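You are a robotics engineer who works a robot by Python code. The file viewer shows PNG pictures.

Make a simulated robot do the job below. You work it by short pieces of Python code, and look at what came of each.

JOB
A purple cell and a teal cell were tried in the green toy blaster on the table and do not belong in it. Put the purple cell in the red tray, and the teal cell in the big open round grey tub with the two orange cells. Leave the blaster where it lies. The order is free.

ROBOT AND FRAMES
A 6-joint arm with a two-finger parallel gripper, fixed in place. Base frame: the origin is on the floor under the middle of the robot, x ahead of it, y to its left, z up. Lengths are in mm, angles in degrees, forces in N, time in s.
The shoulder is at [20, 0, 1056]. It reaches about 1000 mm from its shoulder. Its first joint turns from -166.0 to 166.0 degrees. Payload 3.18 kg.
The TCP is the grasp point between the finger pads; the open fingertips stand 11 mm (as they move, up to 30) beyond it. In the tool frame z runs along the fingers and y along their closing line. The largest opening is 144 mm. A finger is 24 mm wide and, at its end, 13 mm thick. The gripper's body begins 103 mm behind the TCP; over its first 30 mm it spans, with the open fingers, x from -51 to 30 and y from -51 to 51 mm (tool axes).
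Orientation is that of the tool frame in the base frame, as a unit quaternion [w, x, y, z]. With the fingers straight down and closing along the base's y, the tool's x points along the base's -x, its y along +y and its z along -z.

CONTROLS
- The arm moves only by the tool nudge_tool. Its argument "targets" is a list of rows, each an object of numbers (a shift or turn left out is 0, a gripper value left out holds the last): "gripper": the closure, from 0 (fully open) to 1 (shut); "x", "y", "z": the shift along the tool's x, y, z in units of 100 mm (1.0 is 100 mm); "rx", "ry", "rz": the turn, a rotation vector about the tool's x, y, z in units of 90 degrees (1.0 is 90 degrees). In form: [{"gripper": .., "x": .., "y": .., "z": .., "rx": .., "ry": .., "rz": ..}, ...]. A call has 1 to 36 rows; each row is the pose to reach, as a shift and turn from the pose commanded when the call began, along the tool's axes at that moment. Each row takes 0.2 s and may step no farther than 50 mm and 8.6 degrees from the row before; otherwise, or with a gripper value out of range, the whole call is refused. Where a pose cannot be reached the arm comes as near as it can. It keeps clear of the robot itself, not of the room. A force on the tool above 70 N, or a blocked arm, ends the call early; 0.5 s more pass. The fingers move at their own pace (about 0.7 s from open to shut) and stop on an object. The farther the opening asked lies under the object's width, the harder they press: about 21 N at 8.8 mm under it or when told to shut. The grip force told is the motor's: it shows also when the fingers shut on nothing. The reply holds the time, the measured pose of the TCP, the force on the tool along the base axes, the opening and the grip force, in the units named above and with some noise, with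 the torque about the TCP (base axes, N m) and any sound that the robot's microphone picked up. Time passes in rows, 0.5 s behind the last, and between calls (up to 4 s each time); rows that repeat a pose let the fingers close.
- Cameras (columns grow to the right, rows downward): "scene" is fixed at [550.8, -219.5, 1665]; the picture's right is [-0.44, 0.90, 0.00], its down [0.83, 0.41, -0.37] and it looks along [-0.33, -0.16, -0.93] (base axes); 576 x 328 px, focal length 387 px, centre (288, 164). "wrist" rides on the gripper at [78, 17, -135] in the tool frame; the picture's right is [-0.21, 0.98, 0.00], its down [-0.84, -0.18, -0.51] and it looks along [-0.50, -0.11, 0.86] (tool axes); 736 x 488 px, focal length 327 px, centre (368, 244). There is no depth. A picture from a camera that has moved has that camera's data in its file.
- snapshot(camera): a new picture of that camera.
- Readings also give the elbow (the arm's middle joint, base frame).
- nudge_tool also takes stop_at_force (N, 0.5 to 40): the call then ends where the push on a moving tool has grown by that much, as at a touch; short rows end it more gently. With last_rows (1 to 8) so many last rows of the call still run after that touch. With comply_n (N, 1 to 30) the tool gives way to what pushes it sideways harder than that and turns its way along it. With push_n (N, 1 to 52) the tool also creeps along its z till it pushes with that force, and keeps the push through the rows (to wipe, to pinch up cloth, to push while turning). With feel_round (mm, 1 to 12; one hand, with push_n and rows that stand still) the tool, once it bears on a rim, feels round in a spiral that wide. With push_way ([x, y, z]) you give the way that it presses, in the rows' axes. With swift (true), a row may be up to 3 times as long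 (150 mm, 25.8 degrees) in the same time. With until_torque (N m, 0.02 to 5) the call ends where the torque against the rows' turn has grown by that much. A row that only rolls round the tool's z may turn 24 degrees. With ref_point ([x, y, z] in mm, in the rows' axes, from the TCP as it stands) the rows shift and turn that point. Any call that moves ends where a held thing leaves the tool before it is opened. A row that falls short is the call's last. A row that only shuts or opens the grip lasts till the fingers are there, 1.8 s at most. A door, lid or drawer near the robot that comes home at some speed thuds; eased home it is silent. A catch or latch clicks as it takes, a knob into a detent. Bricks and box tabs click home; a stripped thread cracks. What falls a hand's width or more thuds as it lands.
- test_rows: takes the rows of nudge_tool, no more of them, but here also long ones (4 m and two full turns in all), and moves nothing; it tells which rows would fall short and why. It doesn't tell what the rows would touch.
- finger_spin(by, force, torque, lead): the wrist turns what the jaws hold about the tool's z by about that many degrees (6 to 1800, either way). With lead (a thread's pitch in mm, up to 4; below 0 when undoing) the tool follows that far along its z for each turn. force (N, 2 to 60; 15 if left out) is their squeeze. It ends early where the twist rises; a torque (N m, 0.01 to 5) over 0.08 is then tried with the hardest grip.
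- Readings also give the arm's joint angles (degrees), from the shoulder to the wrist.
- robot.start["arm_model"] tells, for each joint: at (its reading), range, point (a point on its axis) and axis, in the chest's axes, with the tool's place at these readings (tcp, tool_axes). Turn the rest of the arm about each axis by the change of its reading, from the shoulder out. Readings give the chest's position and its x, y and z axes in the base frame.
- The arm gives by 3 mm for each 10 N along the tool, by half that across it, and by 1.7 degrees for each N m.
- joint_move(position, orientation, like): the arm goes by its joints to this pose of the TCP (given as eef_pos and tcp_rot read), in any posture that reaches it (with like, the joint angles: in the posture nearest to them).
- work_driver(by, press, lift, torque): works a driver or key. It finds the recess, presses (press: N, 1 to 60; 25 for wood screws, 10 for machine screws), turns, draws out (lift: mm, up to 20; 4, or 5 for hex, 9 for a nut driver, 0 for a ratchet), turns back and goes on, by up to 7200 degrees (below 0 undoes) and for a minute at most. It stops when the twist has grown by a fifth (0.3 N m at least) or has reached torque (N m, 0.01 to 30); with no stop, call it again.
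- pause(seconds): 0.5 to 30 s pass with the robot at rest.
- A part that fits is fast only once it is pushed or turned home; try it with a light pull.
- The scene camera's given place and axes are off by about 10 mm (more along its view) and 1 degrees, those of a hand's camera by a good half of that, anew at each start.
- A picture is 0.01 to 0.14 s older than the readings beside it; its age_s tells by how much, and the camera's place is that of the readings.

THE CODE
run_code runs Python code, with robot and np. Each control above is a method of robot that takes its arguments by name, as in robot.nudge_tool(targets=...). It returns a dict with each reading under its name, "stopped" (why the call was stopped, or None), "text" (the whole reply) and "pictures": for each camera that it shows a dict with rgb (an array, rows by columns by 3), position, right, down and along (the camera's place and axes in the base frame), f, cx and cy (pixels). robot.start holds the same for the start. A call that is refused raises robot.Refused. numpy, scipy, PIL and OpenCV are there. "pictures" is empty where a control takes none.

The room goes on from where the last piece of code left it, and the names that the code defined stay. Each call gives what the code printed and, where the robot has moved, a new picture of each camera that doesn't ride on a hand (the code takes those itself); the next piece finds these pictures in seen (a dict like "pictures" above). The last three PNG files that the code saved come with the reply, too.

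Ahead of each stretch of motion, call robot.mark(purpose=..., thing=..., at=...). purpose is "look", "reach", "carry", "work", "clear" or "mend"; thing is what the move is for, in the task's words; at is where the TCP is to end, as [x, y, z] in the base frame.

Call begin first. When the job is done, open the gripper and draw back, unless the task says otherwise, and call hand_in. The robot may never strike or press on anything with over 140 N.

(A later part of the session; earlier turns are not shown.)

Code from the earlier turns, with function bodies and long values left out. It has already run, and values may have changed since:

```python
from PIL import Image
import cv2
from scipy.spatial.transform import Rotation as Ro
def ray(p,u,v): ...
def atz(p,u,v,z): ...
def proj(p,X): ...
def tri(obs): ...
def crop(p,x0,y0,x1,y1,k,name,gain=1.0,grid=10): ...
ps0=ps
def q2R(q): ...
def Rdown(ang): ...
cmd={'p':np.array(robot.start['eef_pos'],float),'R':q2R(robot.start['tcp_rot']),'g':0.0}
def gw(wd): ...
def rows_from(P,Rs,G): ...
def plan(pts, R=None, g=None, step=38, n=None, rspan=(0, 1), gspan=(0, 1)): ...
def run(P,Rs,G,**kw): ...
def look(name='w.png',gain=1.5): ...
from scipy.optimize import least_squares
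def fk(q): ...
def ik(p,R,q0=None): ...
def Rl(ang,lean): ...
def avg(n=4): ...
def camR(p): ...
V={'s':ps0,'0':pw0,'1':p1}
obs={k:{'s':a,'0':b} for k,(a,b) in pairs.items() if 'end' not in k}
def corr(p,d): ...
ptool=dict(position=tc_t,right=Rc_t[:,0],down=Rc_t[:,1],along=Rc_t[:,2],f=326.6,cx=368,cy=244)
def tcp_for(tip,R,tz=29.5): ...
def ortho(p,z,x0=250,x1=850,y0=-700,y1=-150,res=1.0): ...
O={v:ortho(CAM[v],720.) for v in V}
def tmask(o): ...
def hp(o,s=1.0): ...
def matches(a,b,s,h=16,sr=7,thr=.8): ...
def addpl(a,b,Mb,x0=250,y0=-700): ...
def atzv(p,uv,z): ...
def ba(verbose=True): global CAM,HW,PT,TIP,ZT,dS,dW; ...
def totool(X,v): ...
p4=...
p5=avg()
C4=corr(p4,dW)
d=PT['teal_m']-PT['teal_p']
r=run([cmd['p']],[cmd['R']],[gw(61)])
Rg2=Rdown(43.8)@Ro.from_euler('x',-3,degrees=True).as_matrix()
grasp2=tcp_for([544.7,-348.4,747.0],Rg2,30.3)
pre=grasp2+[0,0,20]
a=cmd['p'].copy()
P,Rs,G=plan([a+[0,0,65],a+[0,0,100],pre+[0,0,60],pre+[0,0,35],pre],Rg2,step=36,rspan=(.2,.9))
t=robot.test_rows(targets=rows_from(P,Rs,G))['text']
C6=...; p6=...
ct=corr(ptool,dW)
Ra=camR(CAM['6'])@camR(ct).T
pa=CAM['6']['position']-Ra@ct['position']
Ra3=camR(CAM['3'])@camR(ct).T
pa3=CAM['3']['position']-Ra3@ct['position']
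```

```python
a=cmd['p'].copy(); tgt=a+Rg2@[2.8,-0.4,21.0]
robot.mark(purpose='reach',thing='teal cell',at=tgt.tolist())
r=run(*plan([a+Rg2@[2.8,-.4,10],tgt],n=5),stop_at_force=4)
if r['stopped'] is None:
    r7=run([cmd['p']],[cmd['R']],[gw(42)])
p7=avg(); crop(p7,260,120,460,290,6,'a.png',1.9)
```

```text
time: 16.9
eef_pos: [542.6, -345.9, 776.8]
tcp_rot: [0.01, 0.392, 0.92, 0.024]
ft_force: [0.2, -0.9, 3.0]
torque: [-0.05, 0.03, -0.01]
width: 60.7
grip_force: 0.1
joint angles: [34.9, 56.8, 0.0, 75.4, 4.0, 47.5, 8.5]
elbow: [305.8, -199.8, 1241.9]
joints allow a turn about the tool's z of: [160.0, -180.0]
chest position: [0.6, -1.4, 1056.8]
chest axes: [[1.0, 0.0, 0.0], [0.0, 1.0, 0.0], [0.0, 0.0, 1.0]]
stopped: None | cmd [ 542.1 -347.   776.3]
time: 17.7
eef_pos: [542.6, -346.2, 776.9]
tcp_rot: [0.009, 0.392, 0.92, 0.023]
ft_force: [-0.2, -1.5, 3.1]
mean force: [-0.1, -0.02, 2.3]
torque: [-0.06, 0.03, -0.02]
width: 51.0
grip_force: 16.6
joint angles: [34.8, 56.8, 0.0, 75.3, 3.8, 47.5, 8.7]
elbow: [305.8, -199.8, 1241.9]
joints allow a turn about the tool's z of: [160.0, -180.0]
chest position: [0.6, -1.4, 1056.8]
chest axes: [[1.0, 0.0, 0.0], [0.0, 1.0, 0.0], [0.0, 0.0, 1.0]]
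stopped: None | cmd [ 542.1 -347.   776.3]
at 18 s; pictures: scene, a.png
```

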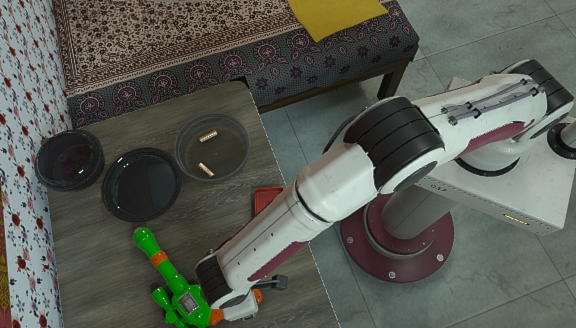

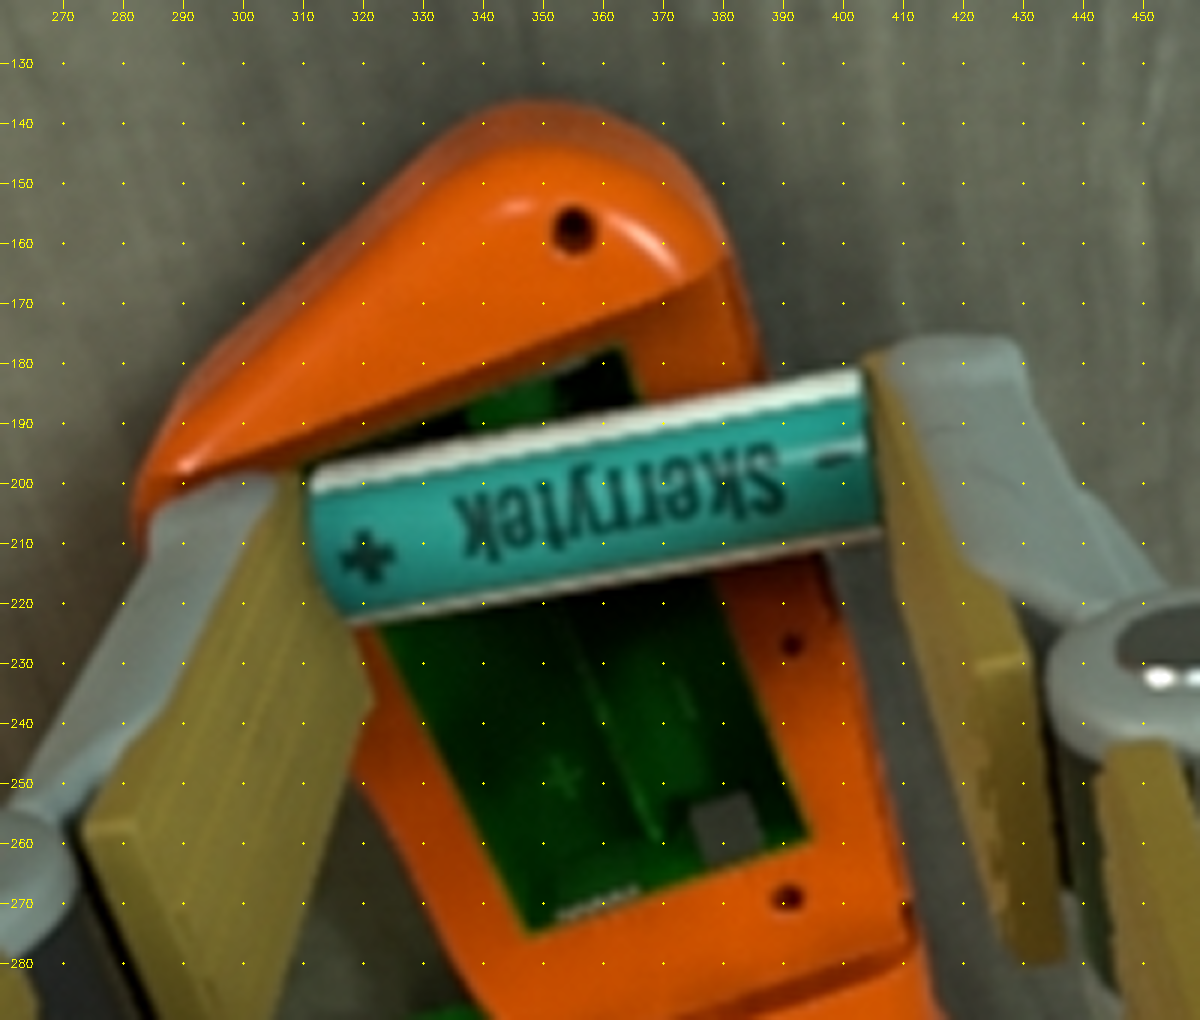

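```python
S=CAM['s']; tubc=atz(S,215.7,153.5,720.5);print('centre',tubc)
rim=np.array([(174.3,148),(178,130),(190,118.3),(212,111.5),(237,118),(246,128),(250,141),(246,159),(226,177.5),(210,181),(190,175.5),(177.5,162)])
def f(x): return np.linalg.norm(atzv(S,rim,x[0])[:,:2]-tubc[:2],axis=1)-x[1]
s_=least_squares(f,[780,90]);print('rim z,r',s_.x,s_.fun.round(1))
print('floor r',np.linalg.norm(atzv(S,np.array([(187,155),(220,127.5),(245,148.)]),720.5)[:,:2]-tubc[:2],axis=1))
oc=atzv(S,np.array([(199.5,140),(216,131.5),(198.8,163.8),(212.7,175.8)]),728);print(oc,oc-tubc)
im=cv2.resize(np.clip(p4['rgb']*1.8,0,255).astype(np.uint8),None,fx=2,fy=2)
for th in np.radians(np.arange(0,360,5)):
    for z,rr in ((s_.x[0],s_.x[1]),(720,76)):
        cv2.circle(im,tuple(int(v) for v in 2*proj(CAM['4'],[tubc[0]+rr*np.cos(th),tubc[1]+rr*np.sin(th),z])+1),2,(255,255,0),-1)
for q in oc: cv2.circle(im,tuple(int(v) for v in 2*proj(CAM['4'],q)+1),3,(255,0,0),-1)
Image.fromarray(im[560:,:700]).resize((1400,832)).save('a.png')
C7=corr(p7,dW);CAM['7']=C7
print(proj(C7,PT['screw1']),proj(C7,PT['screw2']),proj(C7,PT['plus_t']),proj(C7,PT['minus_t']),totool(PT['teal_p'],'7'),totool(PT['teal_m'],'7'))
```

```text
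centre [ 248.28340951 -600.7924928   720.5       ]
rim z,r [776.72376251  99.22568282] [-3.   2.5  1.6 -0.6  0.3  0.3  0.7  0.8  1.6  0.9 -1.8 -3.2]
floor r [78.22302572 79.87997632 80.77870586]
[[ 233.70001338 -658.28210197  728.        ]
 [ 191.94766427 -629.71798428  728.        ]
 [ 295.86739662 -624.31416608  728.        ]
 [ 310.24687648 -573.51368239  728.        ]] [[-14.58339612 -57.48960917   7.5       ]
 [-56.33574524 -28.92549148   7.5       ]
 [ 47.58398711 -23.52167328   7.5       ]
 [ 61.96346698  27.27881041   7.5       ]]
[355.65020526 160.9675079 ] [390.22358042 272.12752549] [321.16345497 216.59306784] [398.70881621 201.64554028] [  3.53173504 -24.22499114  28.19377025] [ 3.4146046  24.68299103 24.79748704]
at 18 s; pictures: a.png
```

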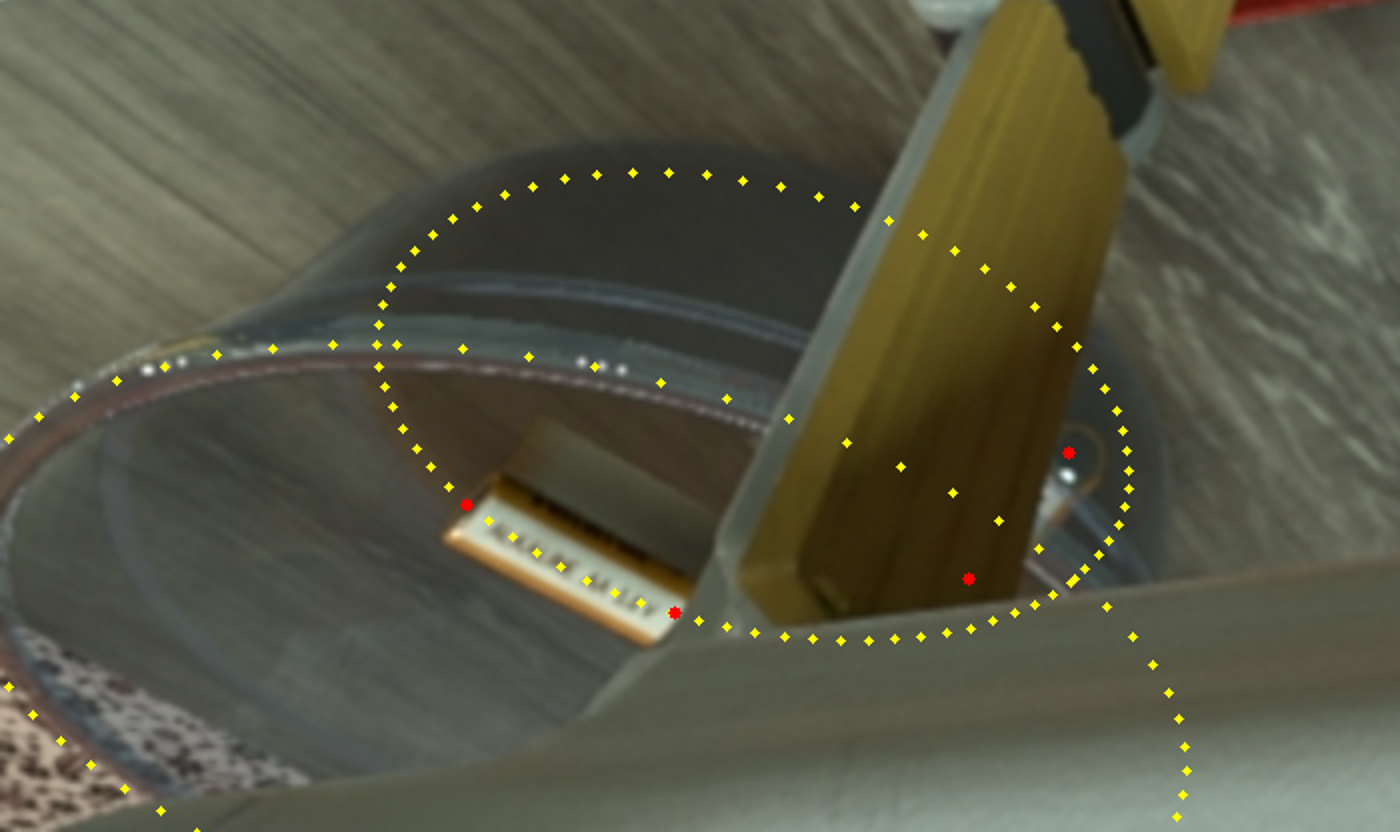

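```python
a=cmd['p'].copy(); Rb=Rdown(40)@Ro.from_euler('x',3,degrees=True).as_matrix()
b=tcp_for([tubc[0]-7,tubc[1]+21,733],Rb,30.2)
P,Rs,G=plan([a+[0,0,55],a+[0,0,100],(a+b)/2*[1,1,0]+[0,0,875],b+[0,0,125],b+[0,0,100],b+[0,0,60],b],Rb,step=33,rspan=(.12,.8))
def clr(p,R):
    out=[]
    for sx in(-12,12):
        for sy in(-40,40):
            q=p+R@[sx,sy,35]; rr=np.linalg.norm(q[:2]-tubc[:2]); out.append(np.hypot(rr-96,max(0,q[2]-779)))
    return round(min(out),1)
for p,R in zip(P,Rs): print(p.round(1),round(ik(p,R)[5],1),clr(p,R))
t=robot.test_rows(targets=rows_from(P,Rs,G))['text'];print(t)
if 'would fall short' not in t and min(clr(p,R) for p,R in zip(P,Rs))>20 and max(ik(p,R)[5] for p,R in zip(P,Rs))<54:
    robot.mark(purpose='carry',thing='teal cell',at=(b-[0,0,10]).tolist())
    r8=run(P,Rs,G); p8=avg(); crop(p8,0,0,736,488,2,'w.png',1.5,0)
```

```text
[ 542.1 -347.   779. ] 47.3 253.7
[ 542.  -347.1  786.9] 48.0 253.6
[ 541.  -347.9  799.4] 49.1 252.3
[ 536.5 -351.4  815. ] 50.3 246.6
[ 525.8 -359.6  830.2] 51.3 233.6
[ 509.7 -372.   842.1] 51.9 214.3
[ 490.2 -387.2  851. ] 52.2 191.2
[ 468.3 -404.1  857.8] 52.4 165.7
[ 444.7 -422.4  862.8] 52.5 138.9
[ 420.  -441.5  866.5] 52.5 111.7
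[ 394.6 -461.1  868.9] 52.5 86.0
[ 369. -481.  870.] 52.6 65.6
[ 343.5 -500.6  869.8] 52.6 56.6
[ 318.7 -519.9  867.9] 52.6 60.7
[ 295.  -538.2  863.8] 52.5 51.8
[ 273.2 -555.   856.3] 52.2 40.6
[ 255.4 -568.8  843. ] 51.3 36.3
[ 245.8 -576.2  823.1] 49.6 35.5
[ 243.  -578.4  803.1] 47.8 37.6
[ 242.5 -578.7  786.4] 46.2 38.1
[ 242.5 -578.8  773.8] 45.1 38.1
[ 242.5 -578.8  765.9] 44.4 38.1
[ 242.5 -578.8  763.2] 44.2 38.1
every row is in reach
time: 22.7
eef_pos: [240.4, -577.1, 762.5]
tcp_rot: [-0.012, 0.424, 0.905, -0.026]
ft_force: [0.0, -0.8, -0.3]
torque: [0.0, 0.01, -0.02]
width: 51.0
grip_force: 16.8
joint angles: [67.7, 56.9, 0.0, 78.2, -4.3, 44.1, -14.4]
elbow: [149.3, -324.5, 1239.0]
joints allow a turn about the tool's z of: [180.0, -150.0]
chest position: [0.6, -1.4, 1056.8]
chest axes: [[1.0, 0.0, 0.0], [0.0, 1.0, 0.0], [0.0, 0.0, 1.0]]
stopped: None | cmd [ 242.5 -578.8  763.2]
at 23 s; pictures: scene, w.png
```

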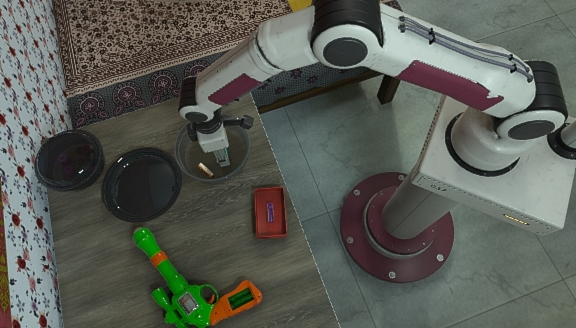

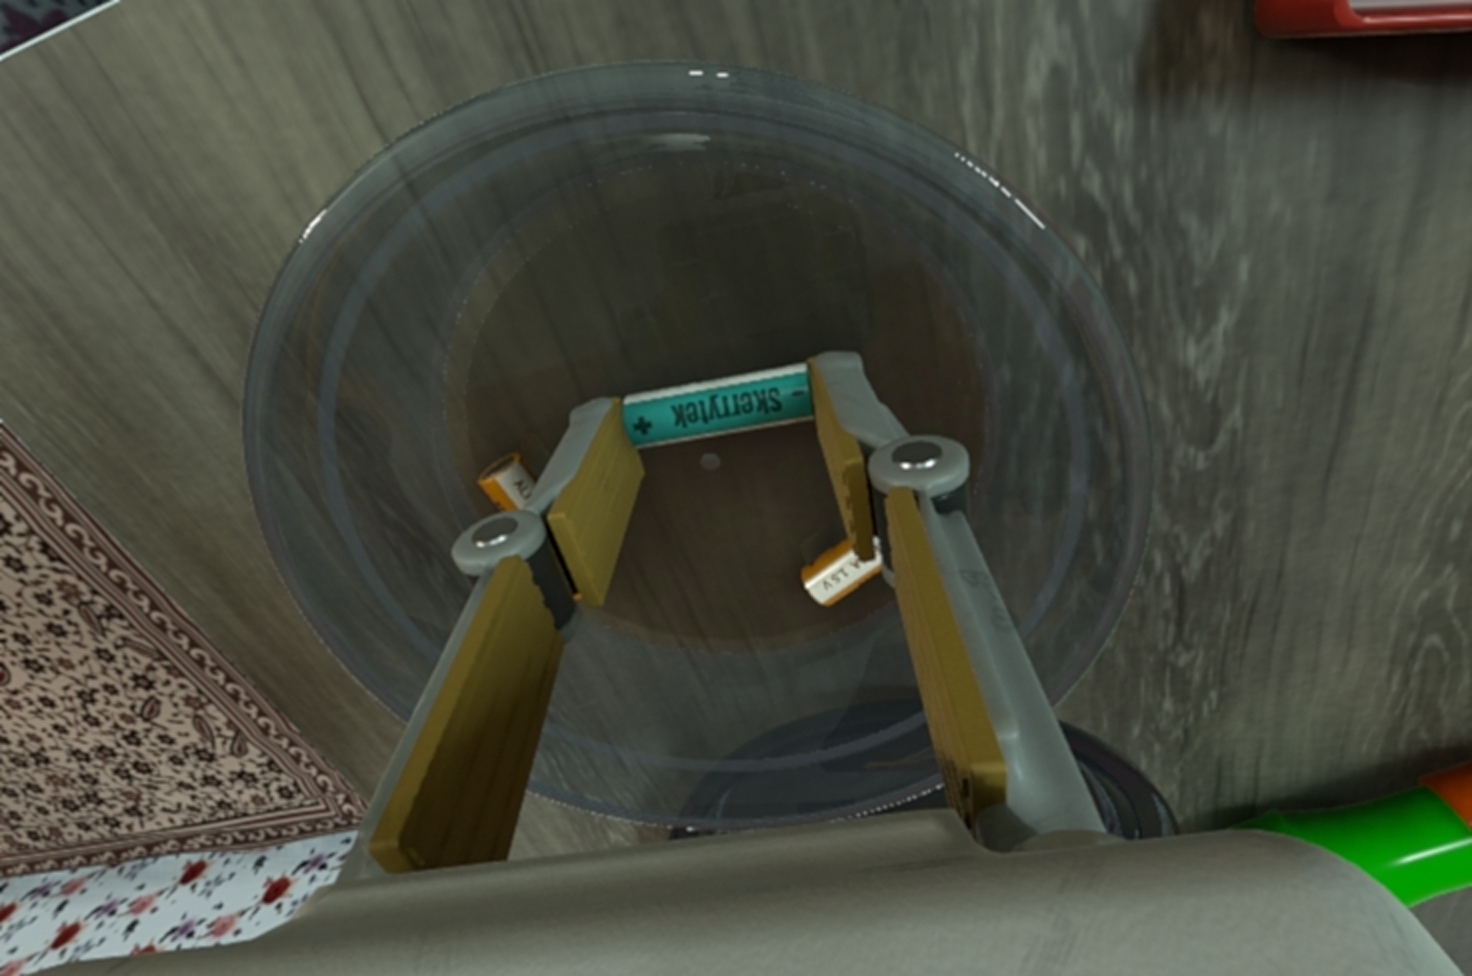

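```python
a=cmd['p'].copy(); ds=[2.5,4.5,6,7.2,8.4,9.6,10.8,12]
r9=run([a-[0,0,d] for d in ds],[Rb]*len(ds),[cmd['g']]*len(ds),stop_at_force=2.5)
if r9['stopped']: cmd['p']=a+[0,0,r9['eef_pos'][2]-r8['eef_pos'][2]]
p9=avg(); crop(p9,200,90,520,320,4,'a.png',2,0)
```

```text
time: 24.6
eef_pos: [242.6, -578.6, 755.0]
tcp_rot: [-0.012, 0.424, 0.905, -0.026]
ft_force: [-1.0, 0.5, -0.2]
torque: [0.0, 0.03, 0.0]
width: 51.0
grip_force: 17.0
joint angles: [67.6, 57.6, 0.0, 78.1, -4.4, 43.4, -14.3]
elbow: [153.0, -323.8, 1234.1]
joints allow a turn about the tool's z of: [180.0, -150.0]
chest position: [0.6, -1.4, 1056.8]
chest axes: [[1.0, 0.0, 0.0], [0.0, 1.0, 0.0], [0.0, 0.0, 1.0]]
stopped in row 7: the force on the tool changed by as much as was asked; the commanded pose now lies on the row's line, as far along as the tool got
stopped: stopped in row 7: the force on the tool changed by as much as was asked; the commanded pose now lies on the row's line, as far along as the tool got | cmd [ 242.5 -578.8  751.2]
at 25 s; pictures: scene, a.png
```

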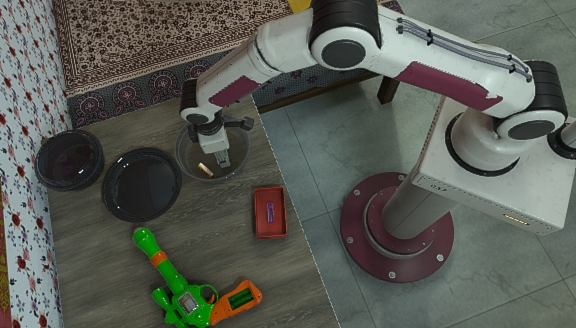

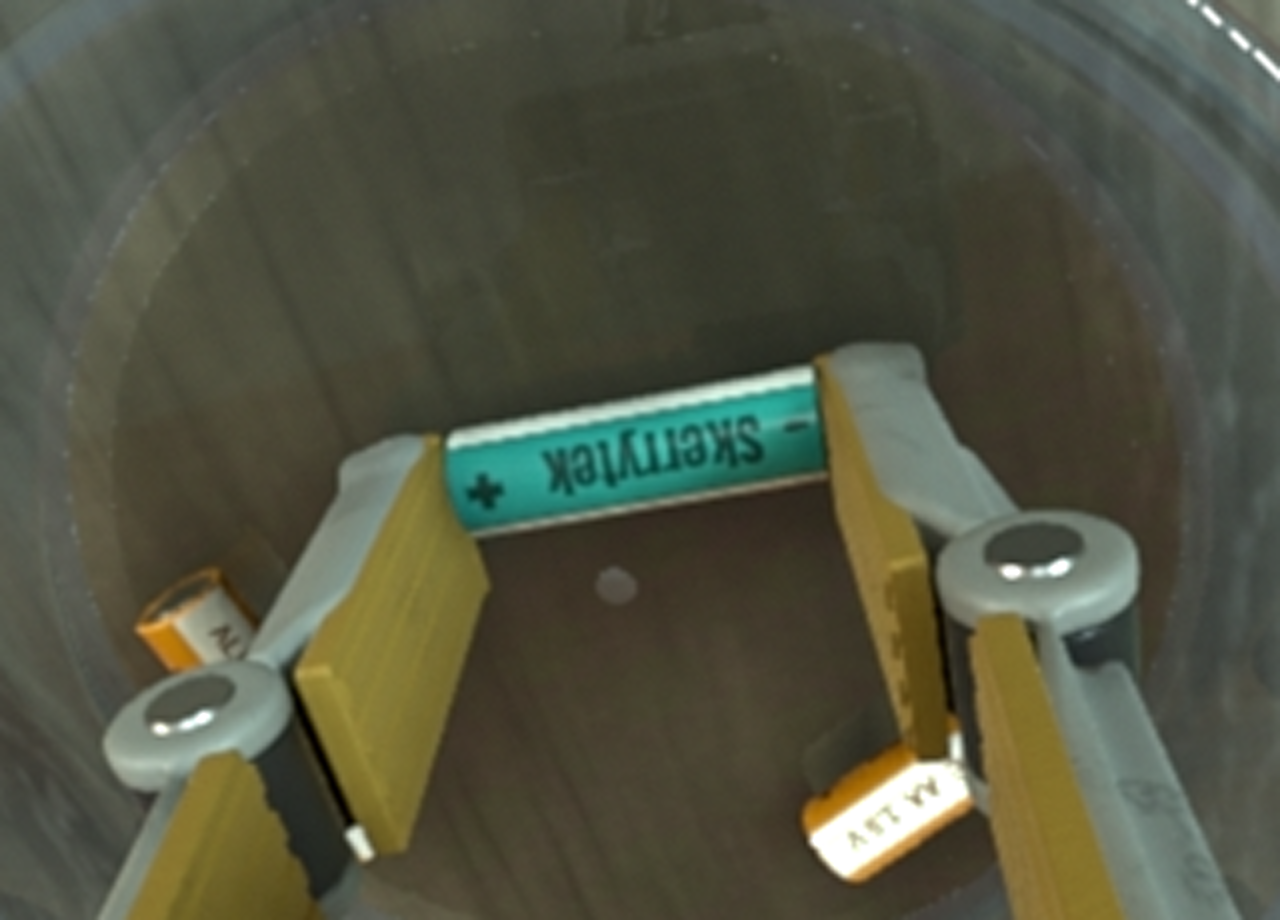

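```python
end=np.array([185,-470,905.])
robot.mark(purpose='clear',thing='teal cell',at=end.tolist())
r=run([cmd['p']],[cmd['R']],[gw(61)])
a=cmd['p'].copy()
P,Rs,G=plan([a+[0,0,70],a+[0,0,115],end],Rdown(40),gw(110),step=36,rspan=(.3,1),gspan=(.55,1))
print([(p.round(0).tolist(),float(round(ik(p,R)[5],1)),float(clr(p,R))) for p,R in zip(P,Rs)])
t=robot.test_rows(targets=rows_from(P,Rs,G))['text'];print(t)
if 'would fall short' not in t and r['width']>57:
    r=run(P,Rs,G); pe=avg(); crop(pe,0,0,736,488,2,'w.png',1.6,0)
    se=robot.snapshot(camera='scene')['pictures']['scene']
    Image.fromarray(np.clip(np.hstack([ps0['rgb'][90:,20:310],se['rgb'][90:,20:310]])*1.4,0,255).astype(np.uint8)).resize((1740,714),Image.LANCZOS).save('cmp.png')
```

```text
time: 25.4
eef_pos: [242.6, -578.6, 755.0]
tcp_rot: [-0.012, 0.424, 0.905, -0.026]
ft_force: [1.0, 0.2, 0.3]
mean force: [-0.17, -0.14, 0.19]
torque: [0.02, 0.0, -0.02]
width: 61.1
grip_force: 0.0
joint angles: [67.6, 57.6, 0.0, 78.1, -4.4, 43.4, -14.3]
elbow: [153.0, -323.8, 1234.1]
joints allow a turn about the tool's z of: [180.0, -150.0]
chest position: [0.6, -1.4, 1056.8]
chest axes: [[1.0, 0.0, 0.0], [0.0, 1.0, 0.0], [0.0, 0.0, 1.0]]
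stopped: None | cmd [ 242.5 -578.8  755.7]
[([242.0, -579.0, 762.0], 44.1, 38.1), ([242.0, -579.0, 778.0], 45.5, 38.0), ([242.0, -577.0, 803.0], 47.5, 36.8), ([238.0, -571.0, 831.0], 49.4, 34.8), ([230.0, -555.0, 858.0], 50.0, 45.3), ([218.0, -533.0, 877.0], 49.3, 62.4), ([206.0, -509.0, 890.0], 48.0, 76.3), ([195.0, -489.0, 898.0], 46.9, 85.6), ([188.0, -475.0, 903.0], 46.1, 93.5), ([185.0, -470.0, 905.0], 45.8, 96.8)]
every row is in reach
time: 28.0
eef_pos: [185.4, -470.3, 905.6]
tcp_rot: [0.0, 0.423, 0.906, -0.002]
ft_force: [-0.7, 0.4, 0.1]
torque: [-0.03, -0.01, 0.0]
width: 110.3
grip_force: 0.0
joint angles: [70.5, 29.9, 0.0, 104.4, -0.2, 45.4, -20.3]
elbow: [94.6, -216.1, 1378.9]
joints allow a turn about the tool's z of: [190.0, -150.0]
chest position: [0.6, -1.4, 1056.8]
chest axes: [[1.0, 0.0, 0.0], [0.0, 1.0, 0.0], [0.0, 0.0, 1.0]]
stopped: None | cmd [ 185. -470.  905.]
at 28 s; pictures: scene, w.png, cmp.png
```

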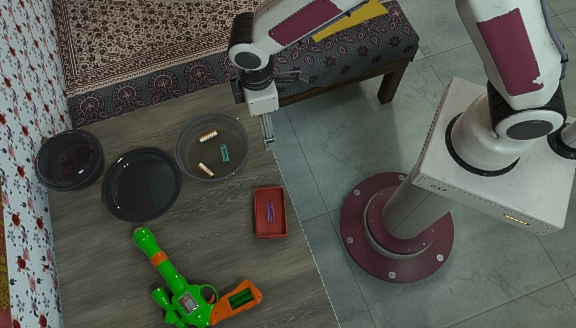

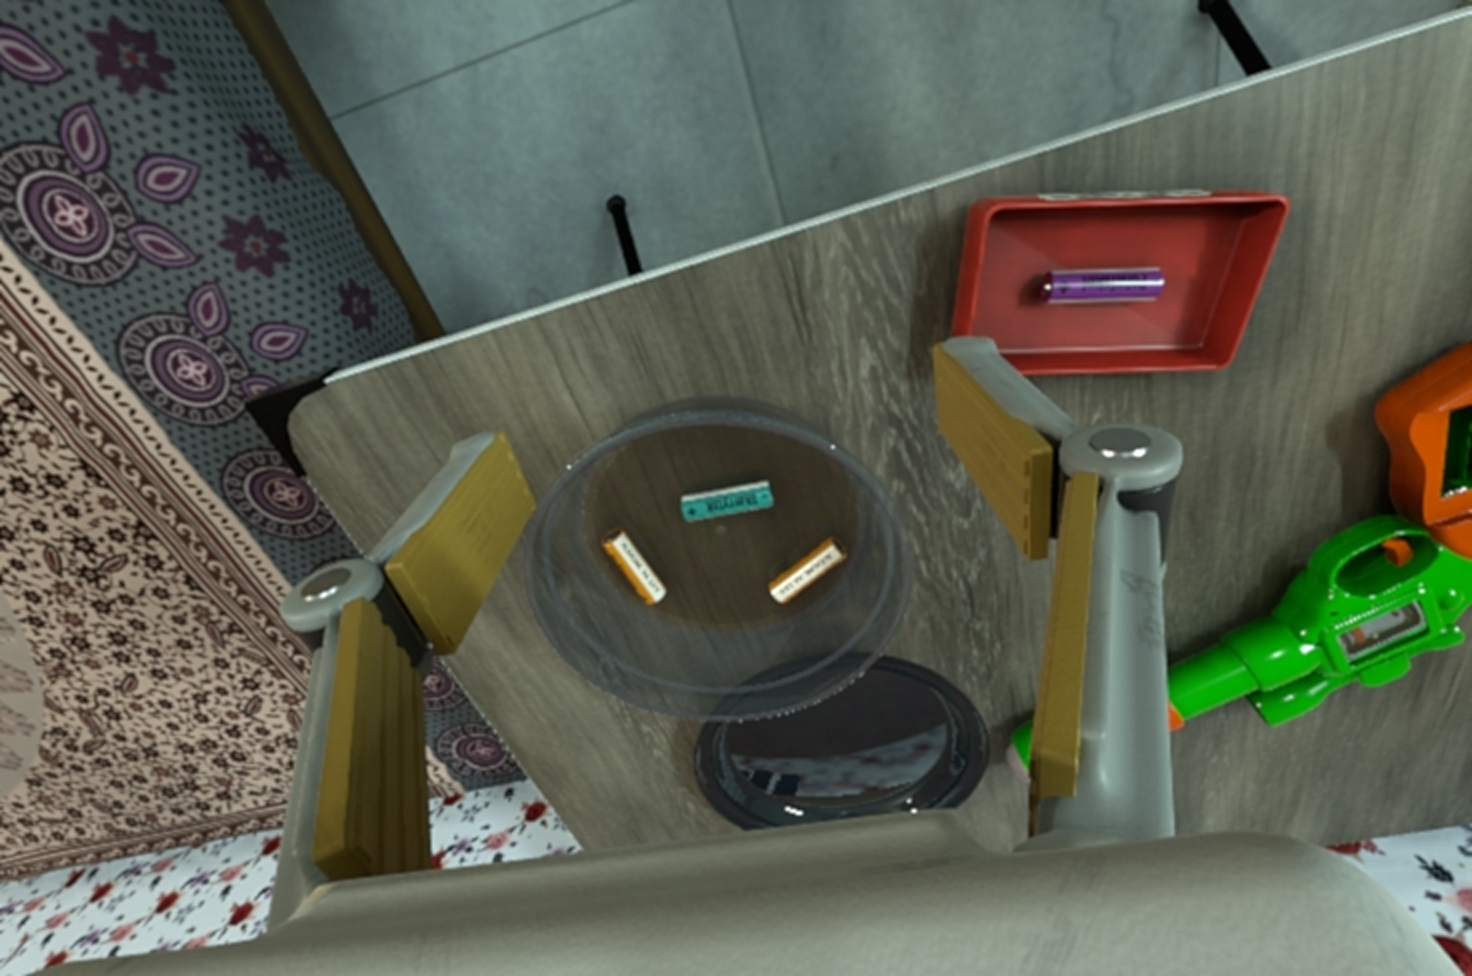

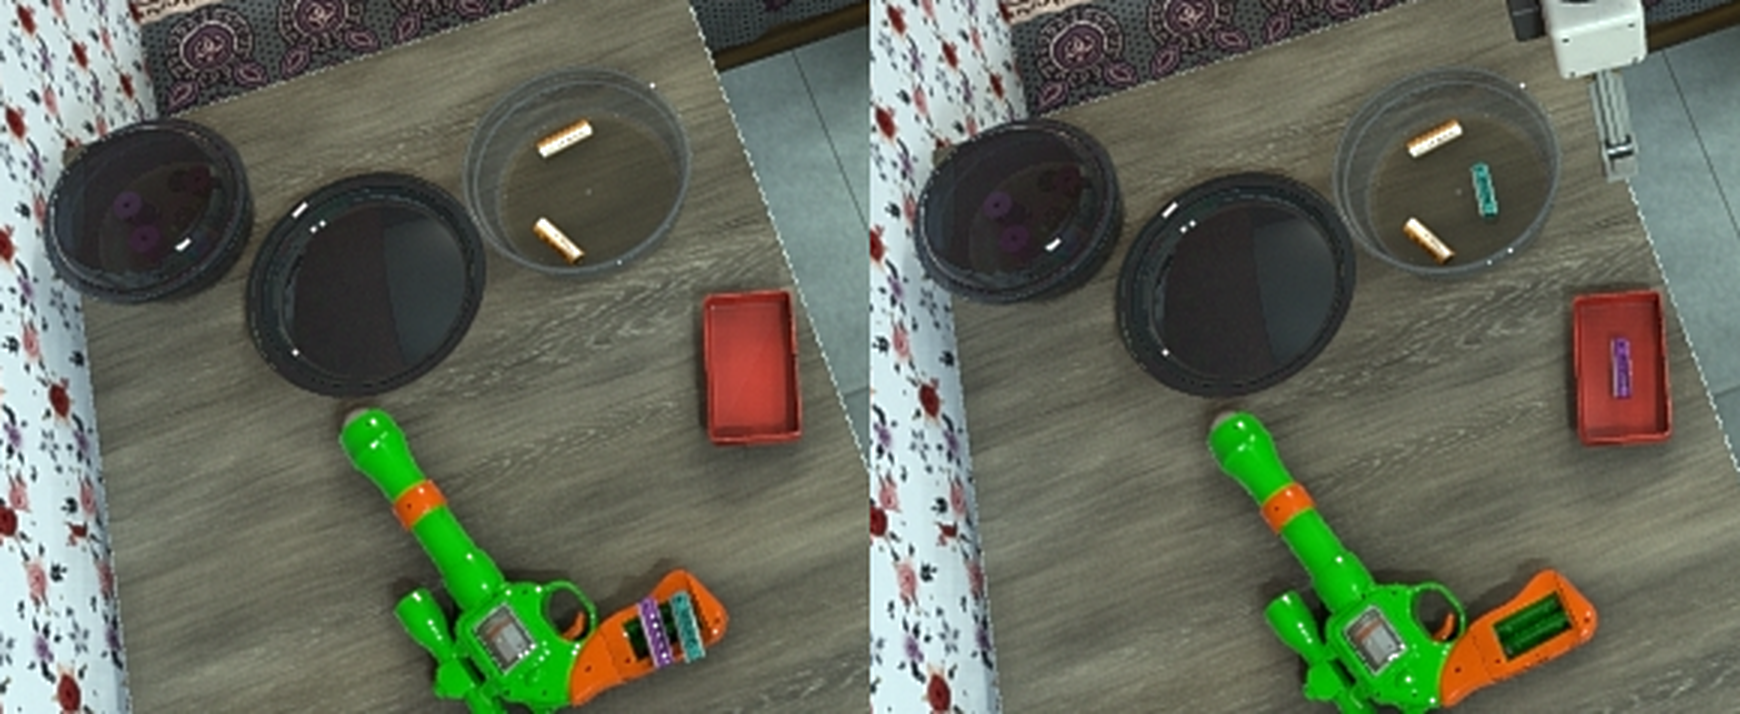

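Request:
hand_in()

```text
Handed in.
```

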